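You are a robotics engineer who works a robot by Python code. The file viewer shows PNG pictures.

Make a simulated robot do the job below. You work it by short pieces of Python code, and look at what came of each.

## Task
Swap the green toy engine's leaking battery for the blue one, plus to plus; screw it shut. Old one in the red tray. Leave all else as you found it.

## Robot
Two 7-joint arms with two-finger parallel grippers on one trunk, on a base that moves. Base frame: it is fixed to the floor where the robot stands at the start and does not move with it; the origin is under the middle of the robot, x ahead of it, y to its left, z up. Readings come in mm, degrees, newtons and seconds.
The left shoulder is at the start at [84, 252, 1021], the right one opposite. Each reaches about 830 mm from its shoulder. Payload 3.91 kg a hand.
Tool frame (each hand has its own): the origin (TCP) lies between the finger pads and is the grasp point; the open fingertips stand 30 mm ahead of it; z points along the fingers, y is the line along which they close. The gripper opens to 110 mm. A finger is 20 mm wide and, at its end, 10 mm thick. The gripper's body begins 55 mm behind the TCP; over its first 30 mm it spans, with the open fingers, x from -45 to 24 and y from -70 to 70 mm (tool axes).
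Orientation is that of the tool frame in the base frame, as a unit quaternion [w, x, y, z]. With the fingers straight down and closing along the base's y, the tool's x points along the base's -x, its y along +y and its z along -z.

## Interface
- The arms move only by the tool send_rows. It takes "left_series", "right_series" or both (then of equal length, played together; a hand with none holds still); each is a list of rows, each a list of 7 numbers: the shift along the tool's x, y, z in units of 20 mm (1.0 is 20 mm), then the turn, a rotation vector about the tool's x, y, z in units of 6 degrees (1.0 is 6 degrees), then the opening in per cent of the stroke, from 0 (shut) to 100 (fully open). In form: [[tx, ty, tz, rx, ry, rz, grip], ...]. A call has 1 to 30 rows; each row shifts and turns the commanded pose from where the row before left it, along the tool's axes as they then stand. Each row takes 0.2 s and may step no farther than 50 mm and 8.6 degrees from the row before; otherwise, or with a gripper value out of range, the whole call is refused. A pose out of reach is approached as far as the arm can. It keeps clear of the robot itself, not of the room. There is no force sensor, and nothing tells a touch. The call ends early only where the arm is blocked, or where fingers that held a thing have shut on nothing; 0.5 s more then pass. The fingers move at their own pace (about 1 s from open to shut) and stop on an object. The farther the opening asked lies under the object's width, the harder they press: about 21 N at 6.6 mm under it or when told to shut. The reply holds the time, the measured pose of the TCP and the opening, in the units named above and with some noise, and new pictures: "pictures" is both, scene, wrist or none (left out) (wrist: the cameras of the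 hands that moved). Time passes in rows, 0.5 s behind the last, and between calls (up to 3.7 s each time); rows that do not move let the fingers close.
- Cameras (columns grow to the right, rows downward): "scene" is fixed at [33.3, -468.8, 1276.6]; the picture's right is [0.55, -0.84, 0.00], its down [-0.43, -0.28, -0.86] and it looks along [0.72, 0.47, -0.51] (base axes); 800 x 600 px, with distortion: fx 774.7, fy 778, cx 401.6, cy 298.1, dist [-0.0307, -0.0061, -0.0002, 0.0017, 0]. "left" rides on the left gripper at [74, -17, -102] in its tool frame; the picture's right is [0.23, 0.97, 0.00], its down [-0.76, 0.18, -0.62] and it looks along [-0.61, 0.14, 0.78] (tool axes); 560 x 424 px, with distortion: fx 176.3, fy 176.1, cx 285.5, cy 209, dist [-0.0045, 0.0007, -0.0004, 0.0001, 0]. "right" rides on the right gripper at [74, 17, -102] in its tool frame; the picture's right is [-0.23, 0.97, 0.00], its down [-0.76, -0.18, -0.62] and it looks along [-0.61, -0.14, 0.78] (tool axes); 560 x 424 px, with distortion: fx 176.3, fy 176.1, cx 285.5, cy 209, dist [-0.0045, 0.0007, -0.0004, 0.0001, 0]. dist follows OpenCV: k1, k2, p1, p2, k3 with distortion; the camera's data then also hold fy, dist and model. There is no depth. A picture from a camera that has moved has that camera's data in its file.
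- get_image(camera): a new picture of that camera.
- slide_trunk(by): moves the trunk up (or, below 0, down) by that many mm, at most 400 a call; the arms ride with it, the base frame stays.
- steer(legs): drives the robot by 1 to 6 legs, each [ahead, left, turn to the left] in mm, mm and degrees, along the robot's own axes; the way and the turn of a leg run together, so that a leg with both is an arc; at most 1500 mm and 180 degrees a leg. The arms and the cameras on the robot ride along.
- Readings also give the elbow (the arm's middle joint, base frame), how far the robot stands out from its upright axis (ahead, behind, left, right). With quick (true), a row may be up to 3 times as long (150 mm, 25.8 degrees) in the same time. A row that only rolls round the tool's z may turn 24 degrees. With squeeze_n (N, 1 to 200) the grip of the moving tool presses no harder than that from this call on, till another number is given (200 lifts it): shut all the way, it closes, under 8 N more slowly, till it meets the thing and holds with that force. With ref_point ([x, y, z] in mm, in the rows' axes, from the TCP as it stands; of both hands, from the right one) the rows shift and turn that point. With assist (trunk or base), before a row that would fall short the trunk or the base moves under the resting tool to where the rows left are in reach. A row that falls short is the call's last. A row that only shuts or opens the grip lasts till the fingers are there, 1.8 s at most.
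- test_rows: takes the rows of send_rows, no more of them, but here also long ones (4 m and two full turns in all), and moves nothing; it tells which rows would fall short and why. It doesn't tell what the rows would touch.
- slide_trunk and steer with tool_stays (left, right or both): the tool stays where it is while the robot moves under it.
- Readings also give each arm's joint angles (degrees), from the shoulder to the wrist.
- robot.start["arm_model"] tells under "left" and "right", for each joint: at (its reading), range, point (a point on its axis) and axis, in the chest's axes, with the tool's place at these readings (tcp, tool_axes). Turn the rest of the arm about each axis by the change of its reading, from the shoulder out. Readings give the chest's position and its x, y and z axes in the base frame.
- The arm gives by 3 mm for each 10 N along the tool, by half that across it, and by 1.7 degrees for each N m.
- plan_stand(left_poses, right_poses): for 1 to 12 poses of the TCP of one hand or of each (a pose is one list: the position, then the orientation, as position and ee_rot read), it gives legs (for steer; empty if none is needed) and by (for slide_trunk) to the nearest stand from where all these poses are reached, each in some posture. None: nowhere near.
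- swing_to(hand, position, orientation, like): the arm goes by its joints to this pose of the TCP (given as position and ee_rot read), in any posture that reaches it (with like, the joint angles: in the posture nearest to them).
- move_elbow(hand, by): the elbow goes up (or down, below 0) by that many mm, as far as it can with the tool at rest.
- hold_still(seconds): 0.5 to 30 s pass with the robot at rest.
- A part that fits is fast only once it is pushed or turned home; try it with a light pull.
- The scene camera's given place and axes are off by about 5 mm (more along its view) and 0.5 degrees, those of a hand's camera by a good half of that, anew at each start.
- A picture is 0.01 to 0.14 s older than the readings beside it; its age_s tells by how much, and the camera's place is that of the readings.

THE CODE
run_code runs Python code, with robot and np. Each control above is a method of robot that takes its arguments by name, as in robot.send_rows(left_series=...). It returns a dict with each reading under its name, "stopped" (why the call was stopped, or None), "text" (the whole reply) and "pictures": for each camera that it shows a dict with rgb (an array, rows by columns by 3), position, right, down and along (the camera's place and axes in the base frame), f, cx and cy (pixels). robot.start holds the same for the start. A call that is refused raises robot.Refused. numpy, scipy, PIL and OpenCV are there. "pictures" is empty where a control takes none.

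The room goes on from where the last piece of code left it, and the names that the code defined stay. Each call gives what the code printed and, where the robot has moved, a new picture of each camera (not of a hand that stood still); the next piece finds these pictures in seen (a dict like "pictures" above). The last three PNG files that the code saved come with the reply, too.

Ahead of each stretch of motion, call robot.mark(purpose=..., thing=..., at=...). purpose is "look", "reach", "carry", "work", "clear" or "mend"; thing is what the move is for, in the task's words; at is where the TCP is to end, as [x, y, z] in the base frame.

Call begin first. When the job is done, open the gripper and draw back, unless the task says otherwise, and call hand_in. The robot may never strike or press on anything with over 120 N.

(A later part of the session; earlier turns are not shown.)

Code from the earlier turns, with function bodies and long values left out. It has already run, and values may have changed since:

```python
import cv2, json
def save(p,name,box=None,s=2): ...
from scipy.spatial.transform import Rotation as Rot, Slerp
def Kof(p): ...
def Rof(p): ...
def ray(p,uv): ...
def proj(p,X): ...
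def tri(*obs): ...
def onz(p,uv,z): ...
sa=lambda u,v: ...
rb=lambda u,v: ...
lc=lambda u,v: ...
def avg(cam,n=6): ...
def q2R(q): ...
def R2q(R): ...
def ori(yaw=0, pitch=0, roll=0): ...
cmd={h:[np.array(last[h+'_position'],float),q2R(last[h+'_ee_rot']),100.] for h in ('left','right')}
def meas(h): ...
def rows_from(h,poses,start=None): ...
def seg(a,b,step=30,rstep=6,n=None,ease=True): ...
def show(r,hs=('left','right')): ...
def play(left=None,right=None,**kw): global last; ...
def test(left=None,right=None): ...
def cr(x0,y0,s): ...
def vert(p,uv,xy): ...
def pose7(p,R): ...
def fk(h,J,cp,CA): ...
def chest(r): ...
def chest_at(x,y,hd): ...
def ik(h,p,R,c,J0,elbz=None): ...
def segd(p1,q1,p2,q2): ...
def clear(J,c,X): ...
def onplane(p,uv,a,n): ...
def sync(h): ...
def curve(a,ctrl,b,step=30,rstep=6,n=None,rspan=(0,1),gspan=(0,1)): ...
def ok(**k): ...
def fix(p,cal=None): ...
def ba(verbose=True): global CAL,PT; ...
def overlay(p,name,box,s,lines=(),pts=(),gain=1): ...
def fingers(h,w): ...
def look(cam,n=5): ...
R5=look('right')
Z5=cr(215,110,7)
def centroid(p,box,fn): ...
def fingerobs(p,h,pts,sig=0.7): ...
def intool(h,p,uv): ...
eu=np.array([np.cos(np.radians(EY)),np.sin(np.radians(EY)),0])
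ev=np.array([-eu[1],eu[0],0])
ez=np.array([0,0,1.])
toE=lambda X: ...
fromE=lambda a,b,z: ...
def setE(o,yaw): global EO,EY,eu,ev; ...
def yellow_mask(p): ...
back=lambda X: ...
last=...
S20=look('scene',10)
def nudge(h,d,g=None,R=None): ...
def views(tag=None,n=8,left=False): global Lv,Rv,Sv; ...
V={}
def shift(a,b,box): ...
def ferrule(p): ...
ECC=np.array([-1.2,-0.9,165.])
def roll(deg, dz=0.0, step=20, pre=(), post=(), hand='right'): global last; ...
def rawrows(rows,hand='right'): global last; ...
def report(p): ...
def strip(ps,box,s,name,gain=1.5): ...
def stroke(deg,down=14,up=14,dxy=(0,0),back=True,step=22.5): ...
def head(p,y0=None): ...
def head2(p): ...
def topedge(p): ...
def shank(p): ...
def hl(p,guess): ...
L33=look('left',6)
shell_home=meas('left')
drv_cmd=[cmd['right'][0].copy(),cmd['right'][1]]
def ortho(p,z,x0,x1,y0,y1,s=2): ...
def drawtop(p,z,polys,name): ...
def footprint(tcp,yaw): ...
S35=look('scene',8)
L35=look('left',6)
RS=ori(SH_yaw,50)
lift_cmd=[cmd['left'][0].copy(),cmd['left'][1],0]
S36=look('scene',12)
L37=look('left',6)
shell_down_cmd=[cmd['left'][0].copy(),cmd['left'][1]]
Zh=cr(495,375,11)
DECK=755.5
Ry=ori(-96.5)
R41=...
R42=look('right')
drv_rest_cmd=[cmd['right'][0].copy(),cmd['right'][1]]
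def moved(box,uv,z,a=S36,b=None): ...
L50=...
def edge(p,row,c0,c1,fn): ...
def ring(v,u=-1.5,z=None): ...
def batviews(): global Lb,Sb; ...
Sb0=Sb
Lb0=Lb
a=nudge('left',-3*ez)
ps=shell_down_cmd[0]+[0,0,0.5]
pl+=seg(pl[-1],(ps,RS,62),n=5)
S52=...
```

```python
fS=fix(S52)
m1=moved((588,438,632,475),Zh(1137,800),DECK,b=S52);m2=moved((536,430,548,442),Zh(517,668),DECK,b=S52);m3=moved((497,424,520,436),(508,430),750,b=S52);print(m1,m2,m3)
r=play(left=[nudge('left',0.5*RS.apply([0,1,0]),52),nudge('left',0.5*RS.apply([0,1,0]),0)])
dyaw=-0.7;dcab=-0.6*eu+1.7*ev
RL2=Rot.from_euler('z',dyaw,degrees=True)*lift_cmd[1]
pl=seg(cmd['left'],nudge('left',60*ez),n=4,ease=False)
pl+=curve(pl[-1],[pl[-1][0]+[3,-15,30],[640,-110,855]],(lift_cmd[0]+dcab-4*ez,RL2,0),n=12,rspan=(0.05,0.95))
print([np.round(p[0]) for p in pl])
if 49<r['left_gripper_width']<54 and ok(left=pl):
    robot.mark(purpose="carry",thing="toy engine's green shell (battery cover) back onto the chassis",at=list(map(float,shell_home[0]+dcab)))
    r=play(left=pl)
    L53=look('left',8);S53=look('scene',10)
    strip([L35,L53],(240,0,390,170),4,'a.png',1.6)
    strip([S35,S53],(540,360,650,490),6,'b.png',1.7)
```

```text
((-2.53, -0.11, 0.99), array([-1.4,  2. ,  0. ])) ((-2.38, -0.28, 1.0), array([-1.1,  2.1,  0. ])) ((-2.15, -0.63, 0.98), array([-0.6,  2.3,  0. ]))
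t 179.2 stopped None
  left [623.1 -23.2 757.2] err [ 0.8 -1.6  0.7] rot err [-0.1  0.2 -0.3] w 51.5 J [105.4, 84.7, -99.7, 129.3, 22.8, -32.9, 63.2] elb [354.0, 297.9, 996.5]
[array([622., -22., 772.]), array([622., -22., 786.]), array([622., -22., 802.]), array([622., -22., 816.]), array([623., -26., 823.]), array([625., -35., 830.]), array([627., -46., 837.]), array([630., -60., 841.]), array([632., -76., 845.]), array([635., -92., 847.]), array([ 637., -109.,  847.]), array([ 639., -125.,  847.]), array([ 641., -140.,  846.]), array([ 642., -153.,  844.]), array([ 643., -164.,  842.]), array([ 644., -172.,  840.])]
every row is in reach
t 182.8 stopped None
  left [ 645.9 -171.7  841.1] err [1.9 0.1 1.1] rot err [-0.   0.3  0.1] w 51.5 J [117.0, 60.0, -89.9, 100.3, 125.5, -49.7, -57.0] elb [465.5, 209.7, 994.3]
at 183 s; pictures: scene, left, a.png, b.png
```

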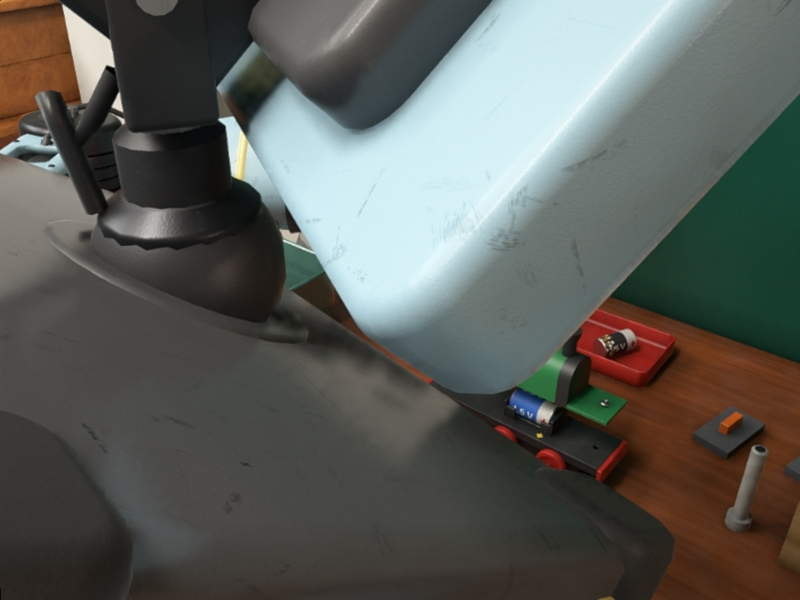

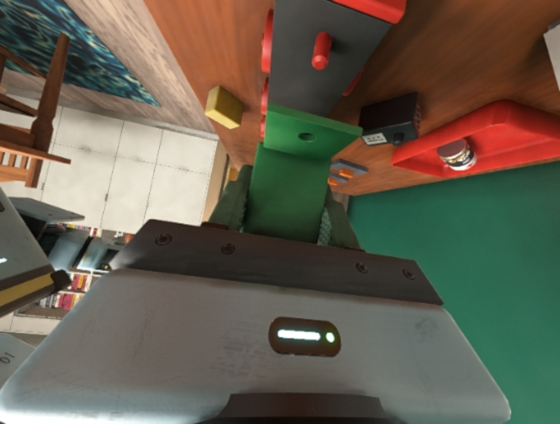

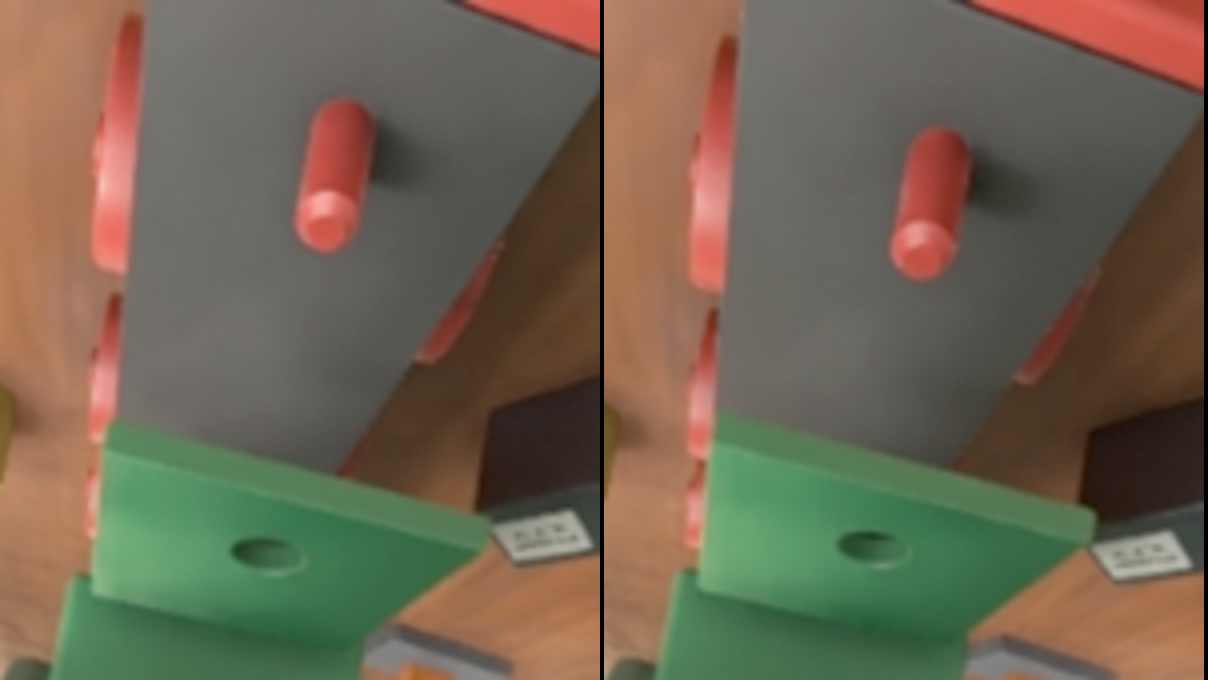

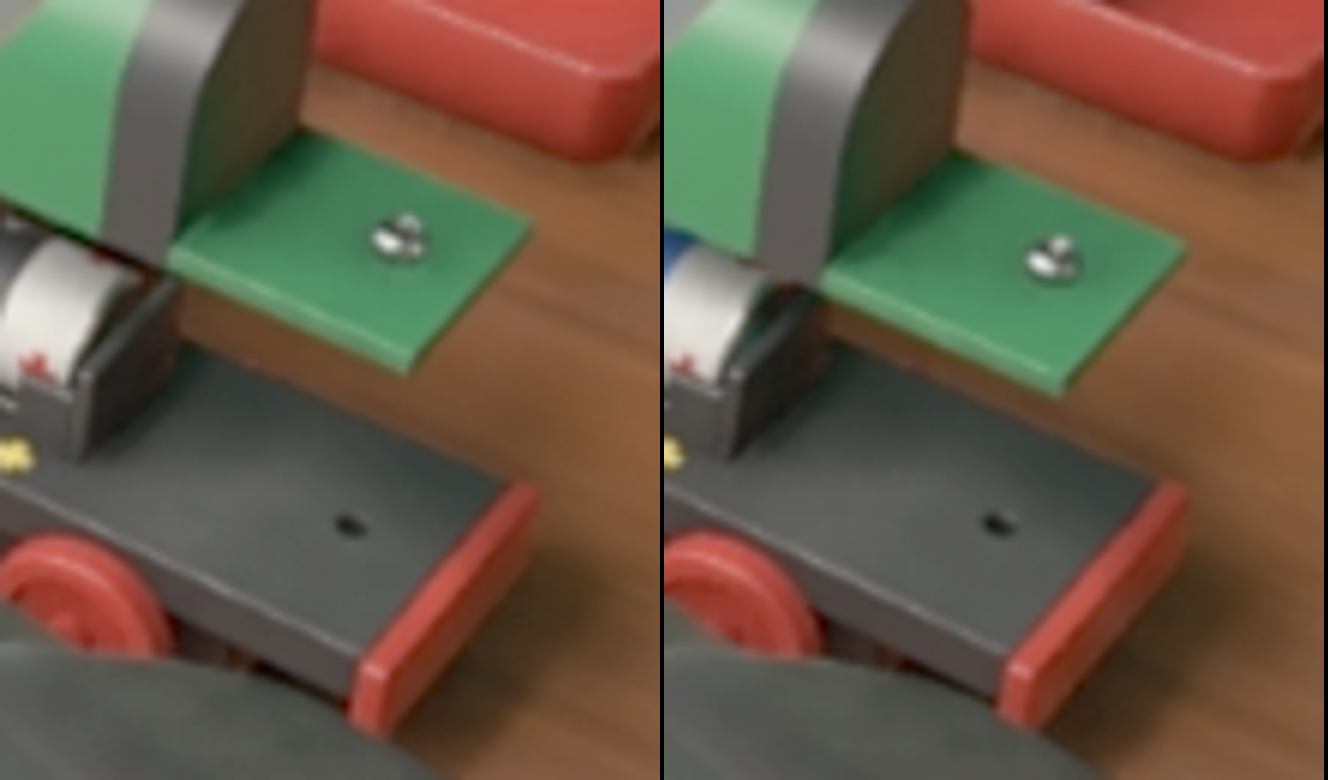

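```python
Zs_=cr(240,0,4)
def pegoff(Lp,peg_uv,hole_uv,zplate):
    f=fix(Lp);pg=onz(f,peg_uv,768.5);ho=onz(f,hole_uv,zplate);return toE(pg),toE(ho)
def hole_by_v(Lp,hole_uv,pose,back=41.3):
    f=fix(Lp);return toE(onplane(f,hole_uv,pose[0]+back*ev,ev))
p35=np.array([643.9,-174.,845.3])
print('L35 peg',toE(onz(fix(L35),Zs_(326,230),768.5)),'hole',hole_by_v(L35,Zs_(269,556),(p35,)))
print('L53 peg',toE(onz(fix(L53),Zs_(922-604,258),768.5)),'hole',hole_by_v(L53,Zs_(875-604,550),meas('left')))
print('cam',toE(fix(L35)['position']),toE(fix(L53)['position']))
Zq=cr(540,360,6)
for nm,sc,ho,z in (('35',Zq(400,238),Zq(350,526),845.3),('53',Zq(1054-664,259),Zq(998-664,525),841.1-0.7)):
    print(nm,'screw',toE(onz(fS,sc,761.5+z-791.4)),'hole',toE(onz(fS,ho,DECK)))
```

```text
L35 peg [ -2.2 175.7 768.5] hole [ -2.5 176.8 812.8]
L53 peg [ -1.6 179.  768.5] hole [ -1.  179.3 807.5]
cam [-19.8 262.1 852.9] [-17.7 265.1 848.7]
35 screw [ -2.1  -0.1 815.4] hole [ -1.9   0.1 755.5]
53 screw [ -1.9   1.  810.5] hole [ -3.3   2.3 755.5]
at 183 s; pictures: none, as the robot has not moved
```

```python
r=play(left=curve(cmd['left'],[cmd['left'][0]-0.6*eu+1.4*ev-8*ez],nudge('left',-0.6*eu+1.4*ev-33*ez),n=6))
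def shellviews(n=8):
    global Lc,Sc
    Lc=look('left',n);Sc=look('scene',n)
    overlay(Lc,'a.png',(255,70,375,160),9,gain=1.7);overlay(Sc,'b.png',(550,400,640,485),10,gain=1.8)
shellviews()
```

```text
t 184.3 stopped None
  left [ 647.3 -171.9  807.3] err [ 3.7 -1.5  0.3] rot err [ 0.   0.2 -0.1] w 51.5 J [112.7, 59.2, -89.7, 98.7, 125.0, -47.9, -60.6] elb [471.3, 207.7, 981.7]
at 184 s; pictures: scene, left, a.png, b.png
```

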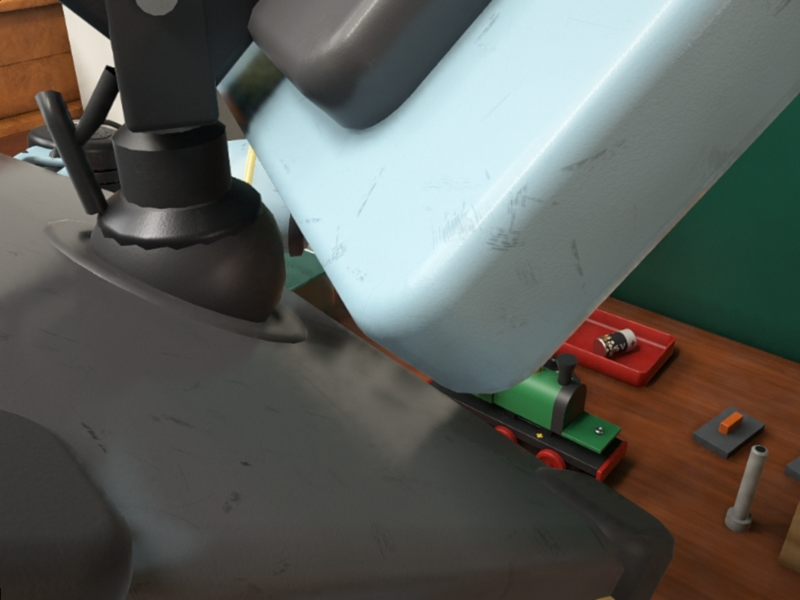

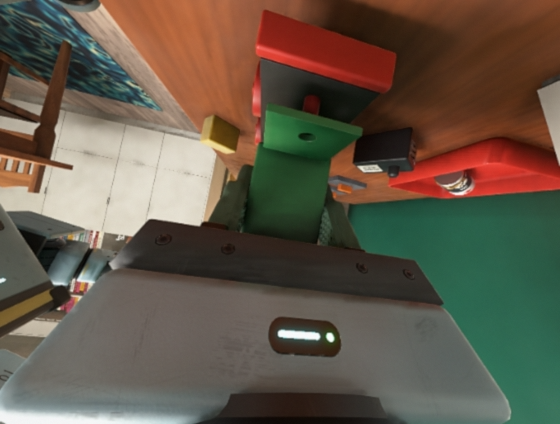

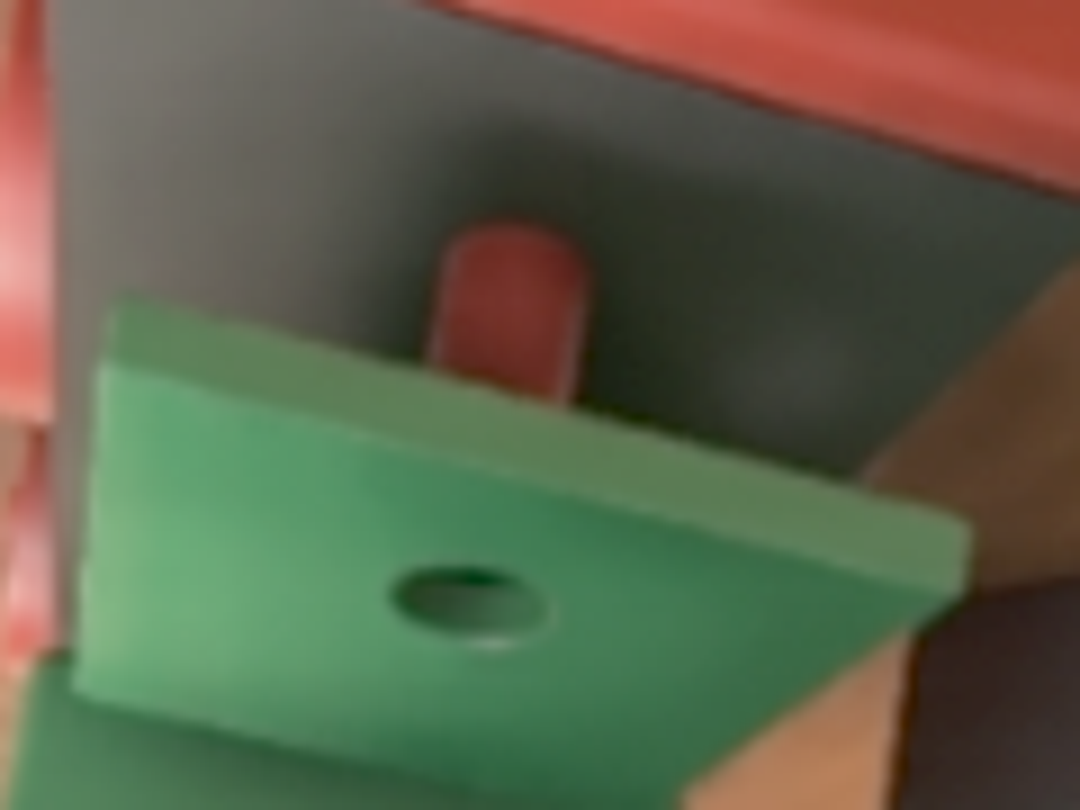

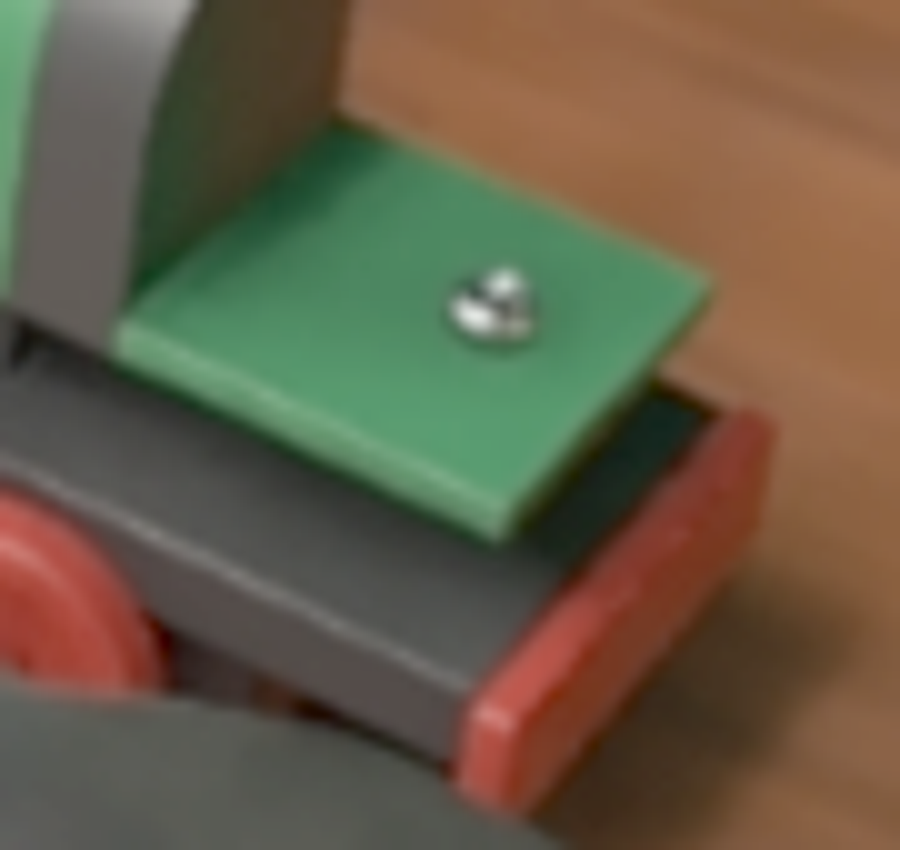

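```python
Zc_=cr(255,70,9);Zd=cr(550,400,10);f=fix(Lc)
ho=hole_by_v(Lc,Zc_(472,607),meas('left'));print('hole',ho)
print('peg sides',[toE(onplane(f,Zc_(*q),fromE(0,ho[1],0),ev)) for q in [(436,300),(586,330)]])
print('peg foot near edge',toE(onz(f,Zc_(520,220),DECK)),'ref35',toE(onz(fix(L35),Zs_(347,98),DECK)),'53',toE(onz(fix(L53),Zs_(944-604,127),DECK)))
print('screw',toE(onz(fS,Zd(494,305),761.5+807.3-0.7-791.4)),'target (-3.5,2.1)')
print('cam',f['position'],meas('left')[0]+meas('left')[1].apply([74,-17,-102]),Lc['position'])
```

```text
hole [ -1.5 179.3 775.4]
peg sides [array([ -6.6, 179.3, 758.9]), array([  2.1, 179.3, 758.3])]
peg foot near edge [ -3.3 182.5 755.5] ref35 [ -3.3 180.1 755.5] 53 [ -2.6 183.4 755.5]
screw [ -2.2   1.9 776.7] target (-3.5,2.1)
cam [640.9 -43.8 816.6] [645.1 -45.1 816.2] [643.6 -45.2 817.4]
at 184 s; pictures: none, as the robot has not moved
```

```python
r=play(left=[nudge('left',-1.0*eu-z*ez) for z in (1,3.5,6.5,10,13,15.5,16.5)])
shellviews(12)
print('rear: now vs first',shift(L33,Lc,(262,105,362,165)),shift(L33,Lc,(250,45,395,100)),shift(L33,Lc,(294,130,320,162)))
print('front plate',shift(S20,Sc,(606,430,624,446)),shift(S20,Sc,(560,420,600,462)),'beam',shift(S20,Sc,(596,462,625,488)),'boiler',shift(S20,Sc,(520,395,590,440)),'wheel',shift(S20,Sc,(540,448,572,462)))
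strip([S20,V['33'][0],Sc],(560,420,635,490),6,'c.png',1.8)
```

```text
t 185.9 stopped None
  left [ 643.  -173.1  792.7] err [ 0.4 -2.8  2.2] rot err [ 0.2  0.2 -0. ] w 51.5 J [111.8, 58.7, -91.4, 98.2, 125.5, -46.1, -62.4] elb [466.8, 205.1, 976.9]
rear: now vs first (1.31, -1.58, 0.98) (2.76, -1.67, 0.99) (1.41, -1.59, 0.95)
front plate (-2.69, 1.48, 0.95) (-3.11, 2.23, 0.88) beam (-3.49, 1.14, 0.93) boiler (-2.86, 0.94, 1.0) wheel (-3.32, 0.77, 0.97)
at 186 s; pictures: scene, left, a.png, b.png, c.png
```

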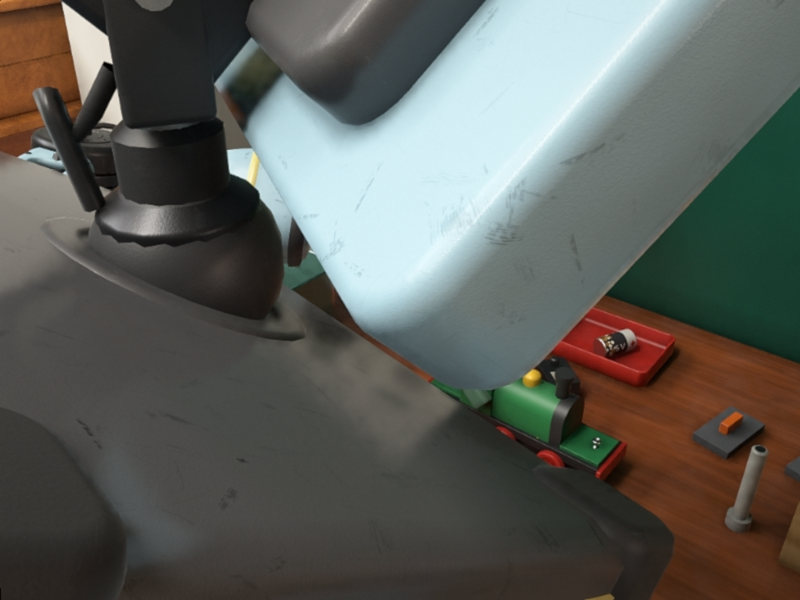

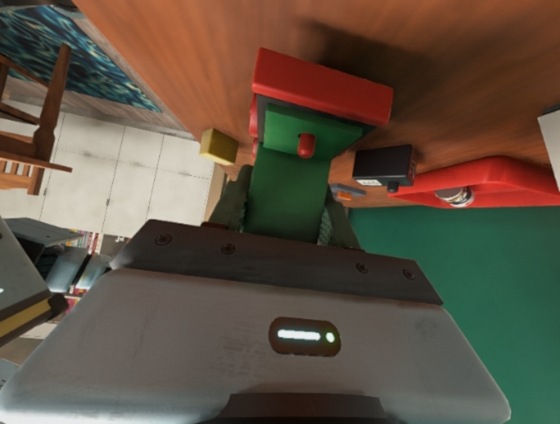

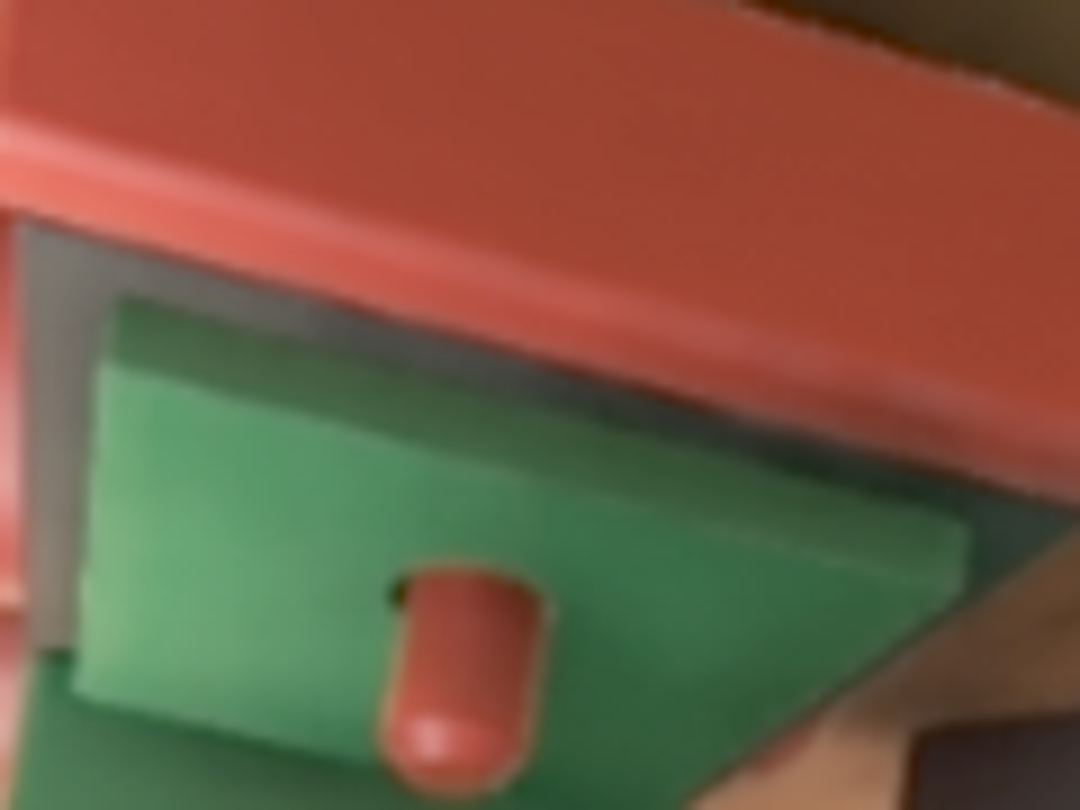

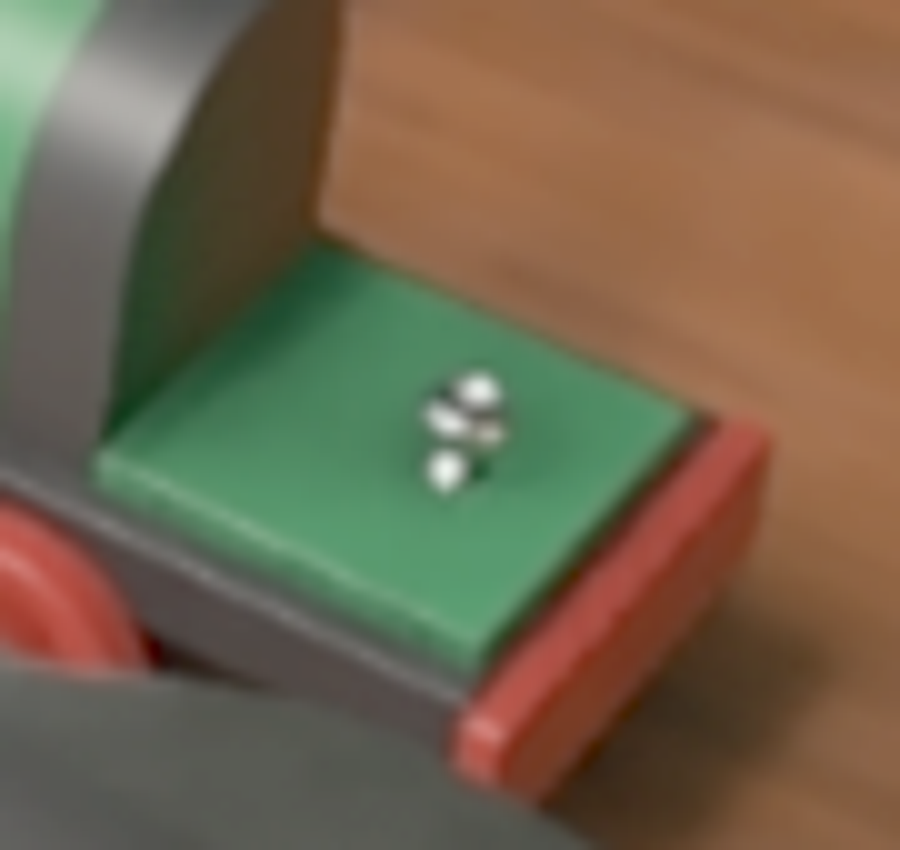

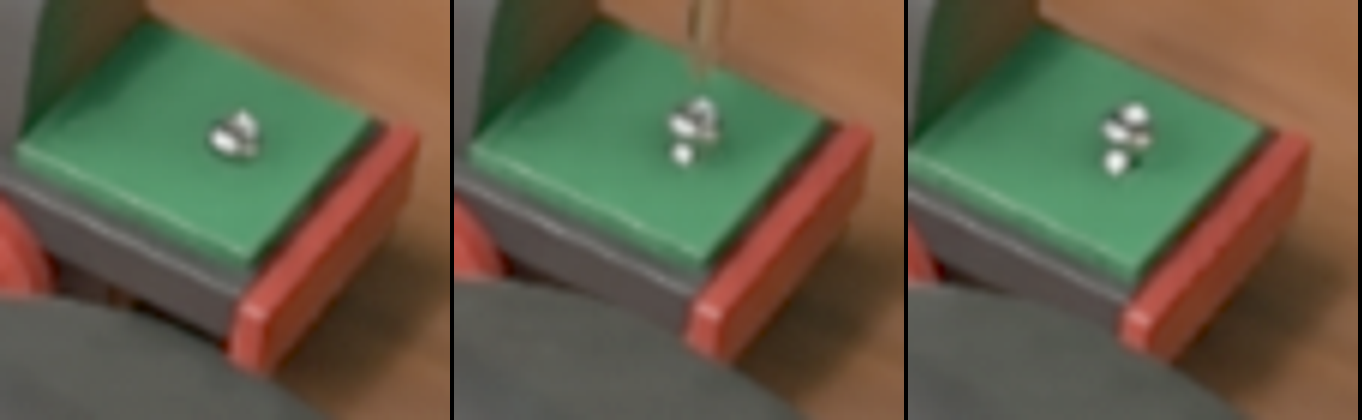

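```python
S54=Sc;L54=Lc
R54=look('right',10)
c=centroid(R54,(280,167,295,182),lambda im:np.median(im[...,0])-25-im[...,0]);print(c)
overlay(R54,'a.png',(262,120,312,190),14,gain=1.2)
f=fix(R54);print([onz(f,c,z) for z in (917,920)],last['right_position'],cmd['right'][0])
Rc=Rot.from_matrix(Rof(R54));print('tcp from camera data',R54['position']-meas('right')[1].apply([74,17,-102]))
print('ball',onz(f,centroid(R54,(330,88,362,122),lambda im:im[...,2]-im[...,0]-10),735),onz(fix(R41),centroid(R41,(328,88,362,122),lambda im:im[...,2]-im[...,0]-10),735))
print('old ferrule',onz(fix(R5),Z5(472,183),817),'old top',onz(fix(R5),Z5(473,539),918.5))
```

```text
(np.float64(287.8680183626626), np.float64(174.67406273909717))
[array([ 638. , -627.4,  917. ]), array([ 638.5, -625.9,  920. ])] [633.7, -624.3, 958.6] [ 638.9 -623.9  959.5]
tcp from camera data [ 636.6 -624.4  959.6]
ball [ 737.4 -629.1  735. ] [ 735.4 -631.2  735. ]
old ferrule [ 643.  -615.7  817. ] old top [ 641.6 -624.6  918.5]
at 186 s; pictures: a.png
```

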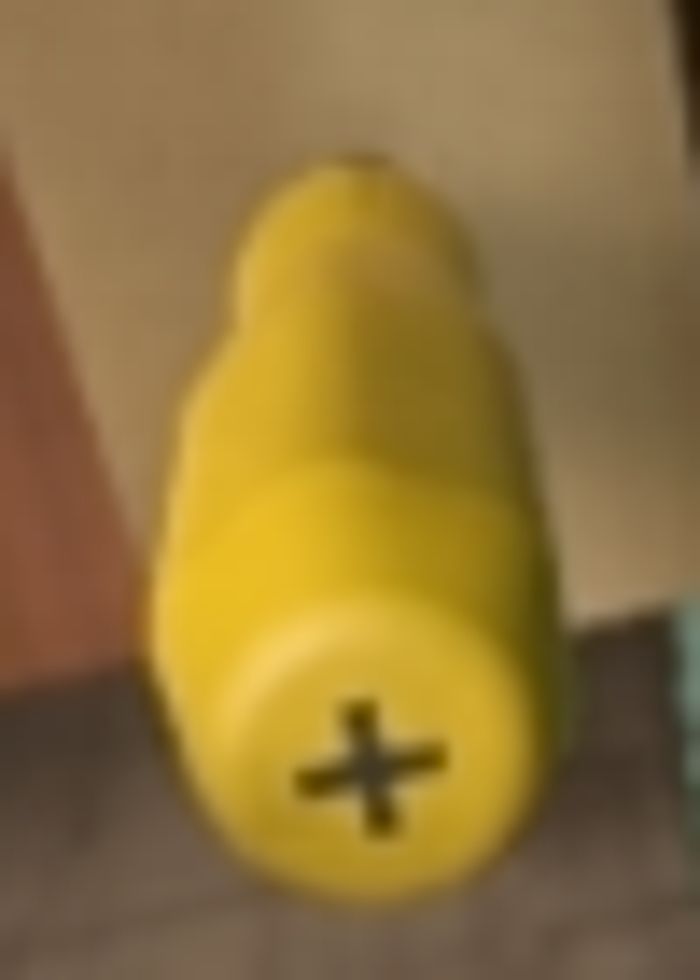

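```python
tg=drv_rest_cmd[0]+[-0.8,-0.6,1.2]
robot.mark(purpose="reach",thing="yellow screwdriver",at=list(map(float,tg)))
r=play(right=seg(cmd['right'],(tg,Ry,37),n=5)+[(tg,Ry,0)])
R55=look('right');print('handle in hand',shift(R41,R55,(272,205,298,228)),shift(R42,R55,(272,145,298,170)))
if 25<r['right_gripper_width']<29:
    robot.mark(purpose="carry",thing="yellow screwdriver to the engine's screw",at=[629,-305,940])
    r=play(right=seg(cmd['right'],nudge('right',83*ez),n=6))
    R56=look('right',8);print('handle in hand',shift(R41,R56,(272,205,298,228)),shift(R41,R56,(272,145,298,170)))
    strip([R41,R56],(260,115,310,235),8,'a.png',1.2)
```

```text
t 187.8 stopped None
  right [ 637.3 -623.2  895.6] err [-2.8  1.3  0.9] rot err [-0.4 -0.1 -0.2] w 27.3 J [131.9, 26.7, -92.4, 60.1, 95.0, -94.0, 114.3] elb [335.1, -688.2, 1062.0]
handle in hand (1.95, 2.7, 0.94) (2.02, 1.53, 0.94)
t 189.4 stopped None
  right [ 636.4 -624.9  978.2] err [-3.7 -0.4  0.5] rot err [-0.2 -0.2 -0.5] w 27.1 J [138.4, 23.7, -90.3, 53.7, 97.1, -101.8, 111.7] elb [337.8, -672.9, 1102.9]
handle in hand (1.97, 2.92, 0.94) (1.5, 2.57, 0.89)
at 189 s; pictures: scene, right, a.png
```

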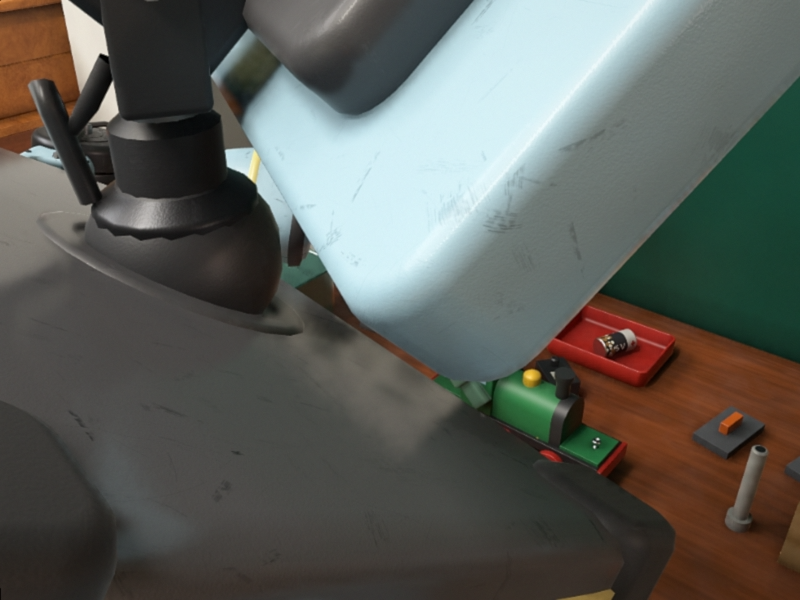

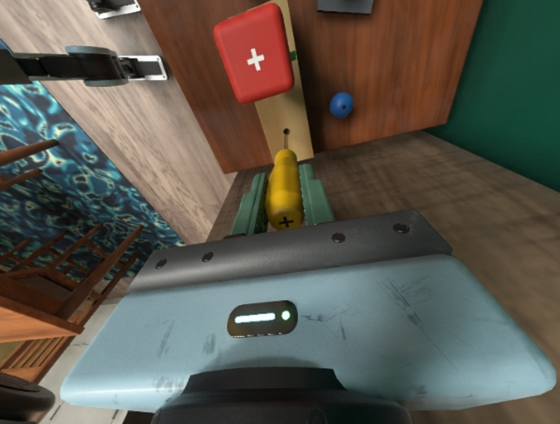

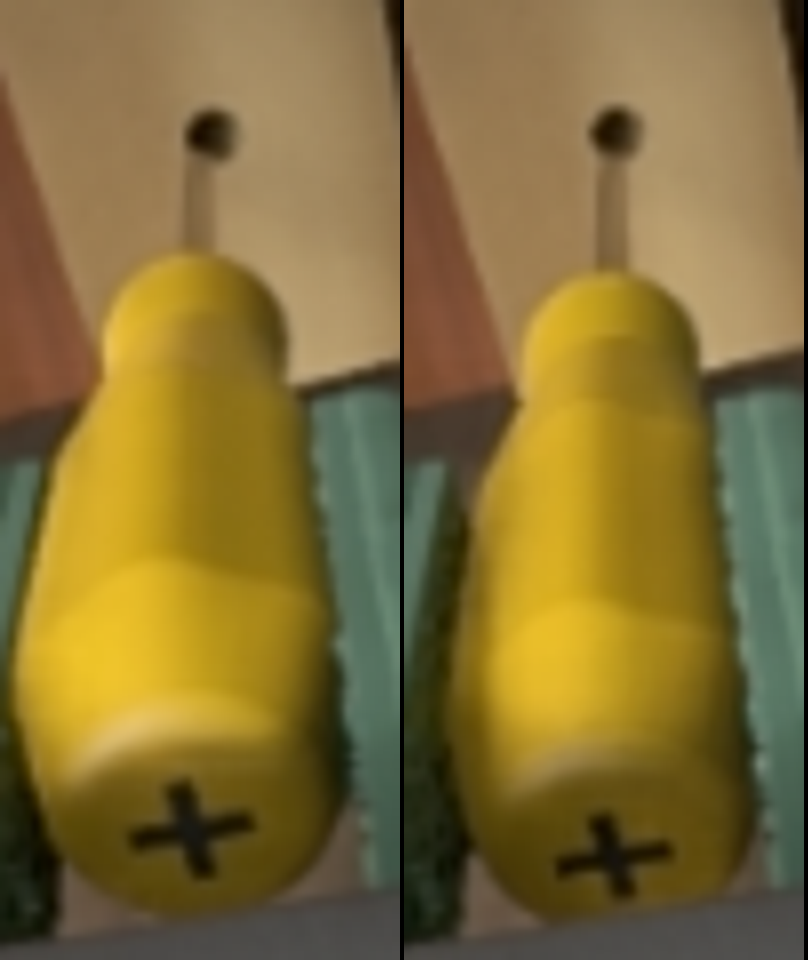

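```python
tip_old=drv_cmd[0]+drv_cmd[1].apply(ECC);print(tip_old)
dscr=onz(fS,(599-2.8,442+1.3),760)-onz(fS,(599,442),760);print(dscr)
ECC=np.array([-4.1,-0.3,165.])
tipT=tip_old+dscr+[0,0,1];Rn=ori(25)
pr=curve(cmd['right'],[[555,-635,985],[560,-430,990]],(tipT-Rn.apply(ECC),Rn,0),n=19)
print([np.round(p[0]) for p in pr])
if ok(right=pr):
    r=play(right=pr)
    views('57',n=10)
```

```text
[ 631.7 -307.6  776. ]
[-3.3  1.6  0. ]
[array([ 629., -625.,  979.]), array([ 616., -621.,  980.]), array([ 603., -612.,  981.]), array([ 593., -597.,  982.]), array([ 585., -579.,  982.]), array([ 580., -558.,  982.]), array([ 577., -536.,  982.]), array([ 576., -513.,  980.]), array([ 577., -489.,  979.]), array([ 579., -465.,  976.]), array([ 582., -442.,  974.]), array([ 586., -419.,  970.]), array([ 591., -398.,  967.]), array([ 596., -378.,  963.]), array([ 602., -359.,  958.]), array([ 608., -343.,  954.]), array([ 614., -329.,  950.]), array([ 620., -317.,  945.]), array([ 625., -307.,  942.])]
every row is in reach
t 193.6 stopped None
  right [ 622.5 -307.5  941.5] err [-2.  -0.1 -0.5] rot err [-0.2  0.2 -0.4] w 27.1 J [134.6, -5.6, -84.9, 57.8, 96.5, -99.0, 23.9] elb [401.8, -512.3, 1081.6]
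at 194 s; pictures: scene, right, v.png
```

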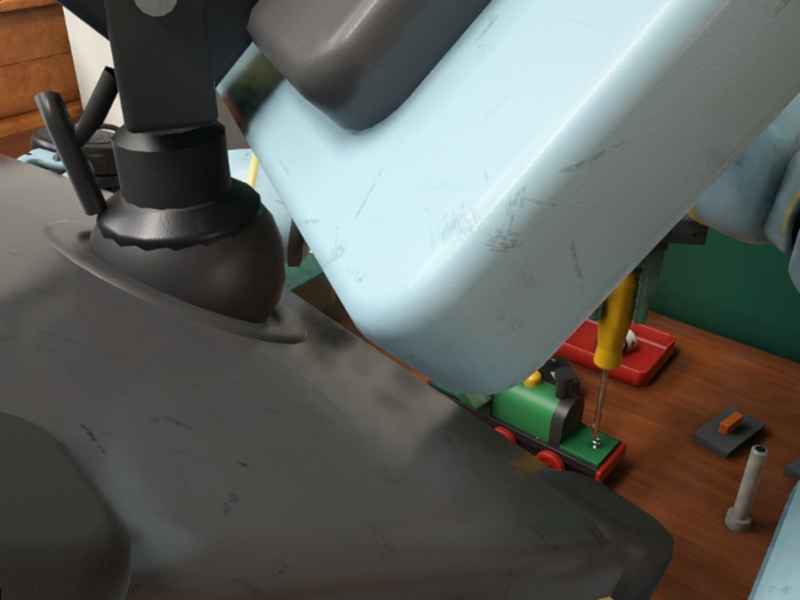

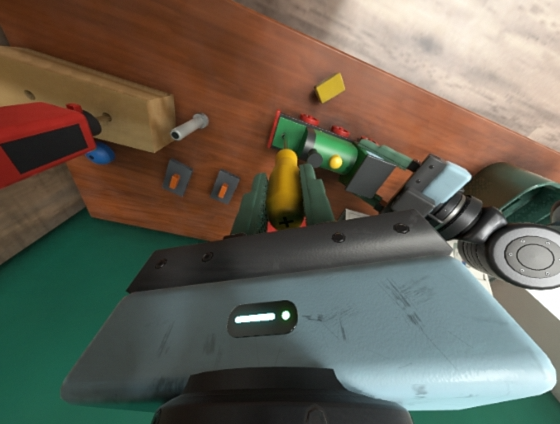

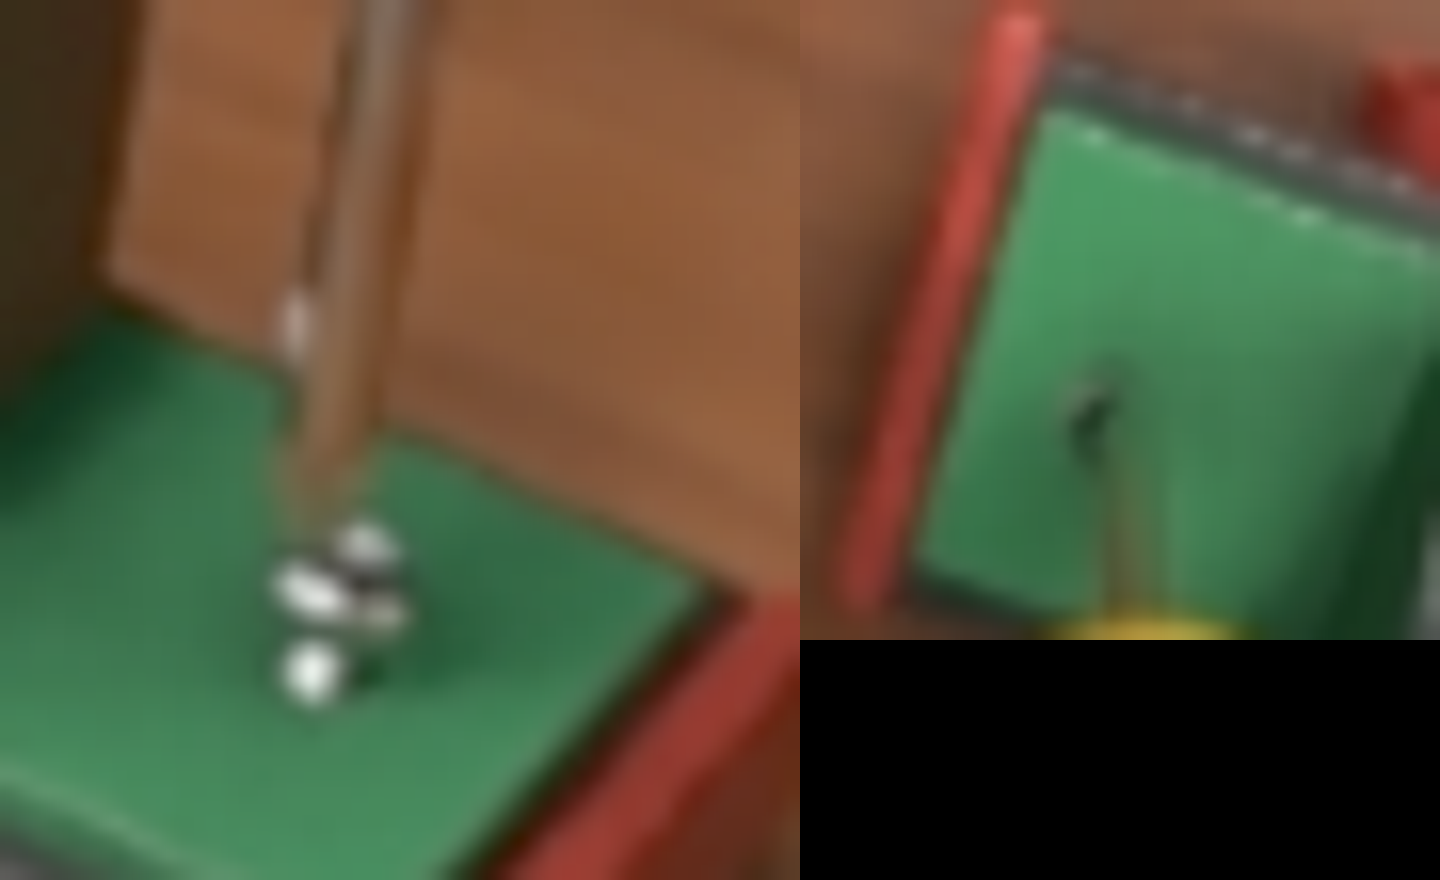

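```python
def shaftx(p,rows_=(392,400,408,416)):
    # centre line of the shaft against the wood, from the difference with the empty view
    d=np.abs(p['rgb'].astype(float)-S54['rgb'].astype(float)*np.median(p['rgb'][395:420,615:630].astype(float)/S54['rgb'][395:420,615:630],axis=(0,1))).sum(2)
    out=[]
    for y in rows_:
        w=d[y-2:y+3,590:614].mean(0);w=np.clip((w-6)/8,0,1);out.append(round(float((w*np.arange(590,614)).sum()/w.sum()),2))
    return out
print(ferrule(V['33'][0]),ferrule(Sv),shaftx(V['33'][0]),shaftx(Sv))
t=cmd['right'][1].inv().apply([1.5,-1.3,2])/20
r=rawrows([[*t,0,0,-1.0,0]]+[[0,0,0,0,0,-176/8/6,0]]*8)
views('58',n=10);print(ferrule(Sv),shaftx(Sv))
```

```text
364.58 370.36 [606.66, 605.32, 604.29, 602.64] [601.51, 600.25, 598.87, 597.39]
t 196.0 stopped None
  left [ 643.2 -172.   792.6] err [ 0.6 -1.7  2.1] rot err [ 0.   0.2 -0.3] w 51.5 J [112.0, 58.8, -91.3, 98.3, 125.5, -46.2, -62.4] elb [472.8, 206.1, 979.2]
  right [ 633.1 -306.3  943.6] err [-0.5 -0.6 -0.4] rot err [ 0.  -0.1 -0. ] w 27.1 J [133.6, -7.9, -82.5, 53.0, 93.4, -100.4, -160.9] elb [402.2, -500.8, 1075.6]
367.07 [605.6, 604.33, 602.81, 601.38]
at 196 s; pictures: scene, right, v.png
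```

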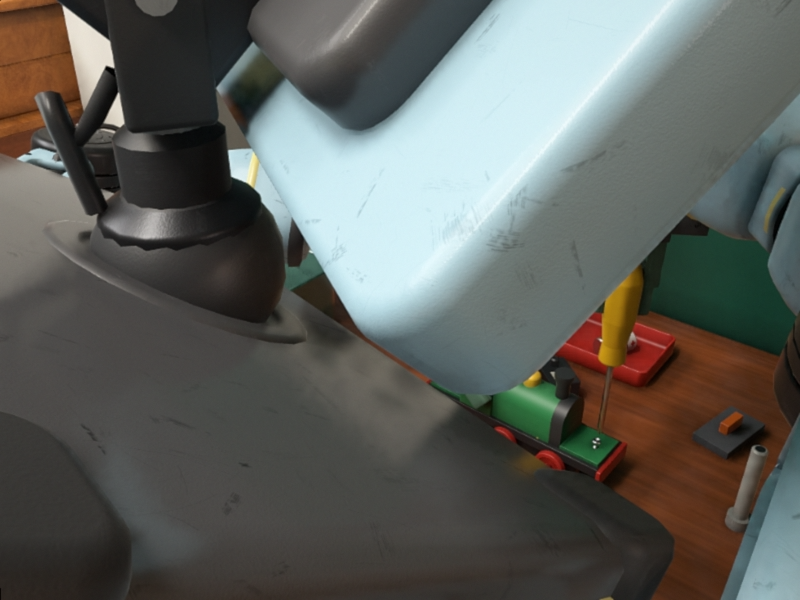

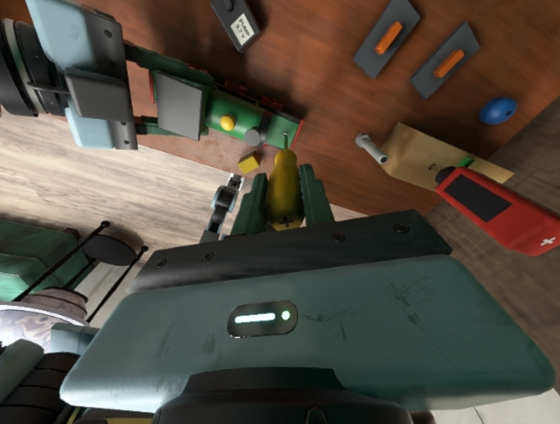

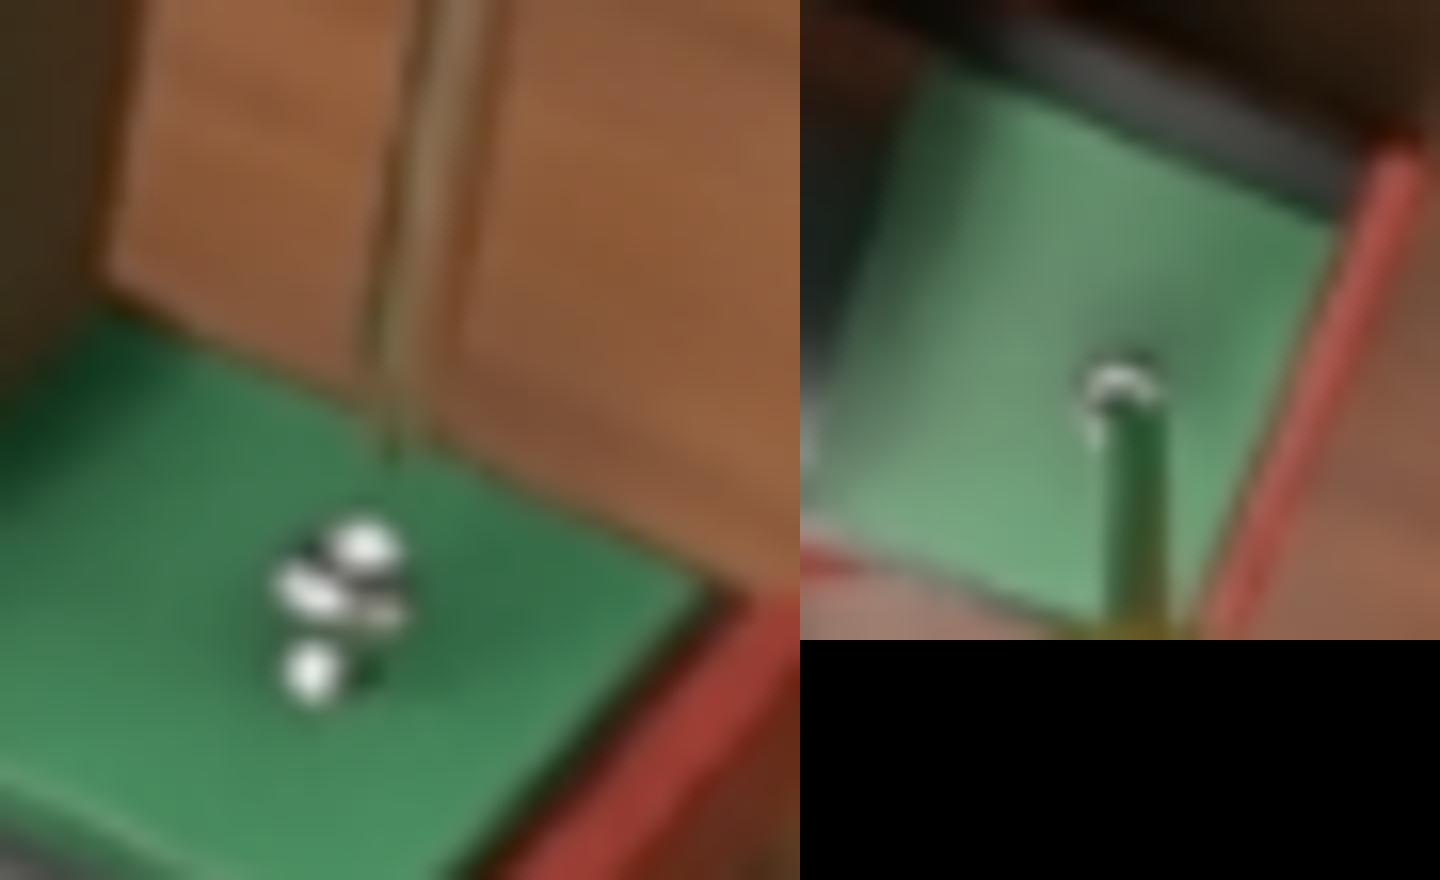

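```python
ECC=np.array([-4.3,0.7,165.])
def turn_in(deg,down,up=13,dxy=(0,0)):
    t=cmd['right'][1].inv().apply([dxy[0],dxy[1],0])/20
    rows=[[t[0],t[1],down*0.45/20,0,0,0,0],[0,0,down*0.33/20,0,0,0,0],[0,0,down*0.22/20,0,0,0,0]]
    rem=deg-12;n=int(np.ceil(rem/23.9));rows+=[[0,0,0,0,0,2,0]]+[[0,0,0,0,0,rem/n/6,0]]*n
    if up:rows+=[[0,0,-up*0.6/20,0,0,0,0],[0,0,-up*0.4/20,0,0,0,0]]
    return rawrows(rows)
def wind(deg):
    n=int(np.ceil(deg/23.9));return rawrows([[0,0,0,0,0,-deg/n/6,0]]*n)
def realign(p):
    # shift the picture so that the shell lies where it did at first
    s=shift(S20,p,(520,400,590,440));q=dict(p);q['rgb']=cv2.warpAffine(p['rgb'],np.float32([[1,0,-s[0]-0.15],[0,1,-s[1]-0.45]]),(800,600),flags=cv2.INTER_CUBIC);return q,s
robot.mark(purpose="work",thing="screw the toy engine shut",at=[629,-306,928])
r=turn_in(320,16,dxy=(-0.3,2.2))
views('59',n=12)
for k_ in ('58','59'):
    q,s=realign(V[k_][0]);print(s,hl(q,440.6),head2(q))
strip([S20,V['33'][0],realign(V['58'][0])[0],realign(Sv)[0]],(590,430,608,451),19,'a.png')
```

```text
t 200.0 stopped None
  left [ 643.1 -171.9  792.6] err [ 0.5 -1.6  2.1] rot err [-0.   0.1 -0.3] w 51.5 J [112.0, 58.9, -91.3, 98.4, 125.5, -46.2, -62.3] elb [468.4, 206.4, 977.5]
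  right [ 629.5 -301.9  941. ] err [-1.4 -0.1 -0. ] rot err [-0.2  0.  -0.3] w 27.1 J [137.0, -7.4, -89.3, 54.5, 100.4, -96.5, 160.1] elb [398.0, -504.2, 1089.9]
(-3.02, 1.01, 1.0) 440.17 (598.63, 440.31, 68.6)
(-3.22, 1.01, 1.0) 440.99 (598.76, 440.77, 71.5)
at 200 s; pictures: scene, right, v.png, a.png
```

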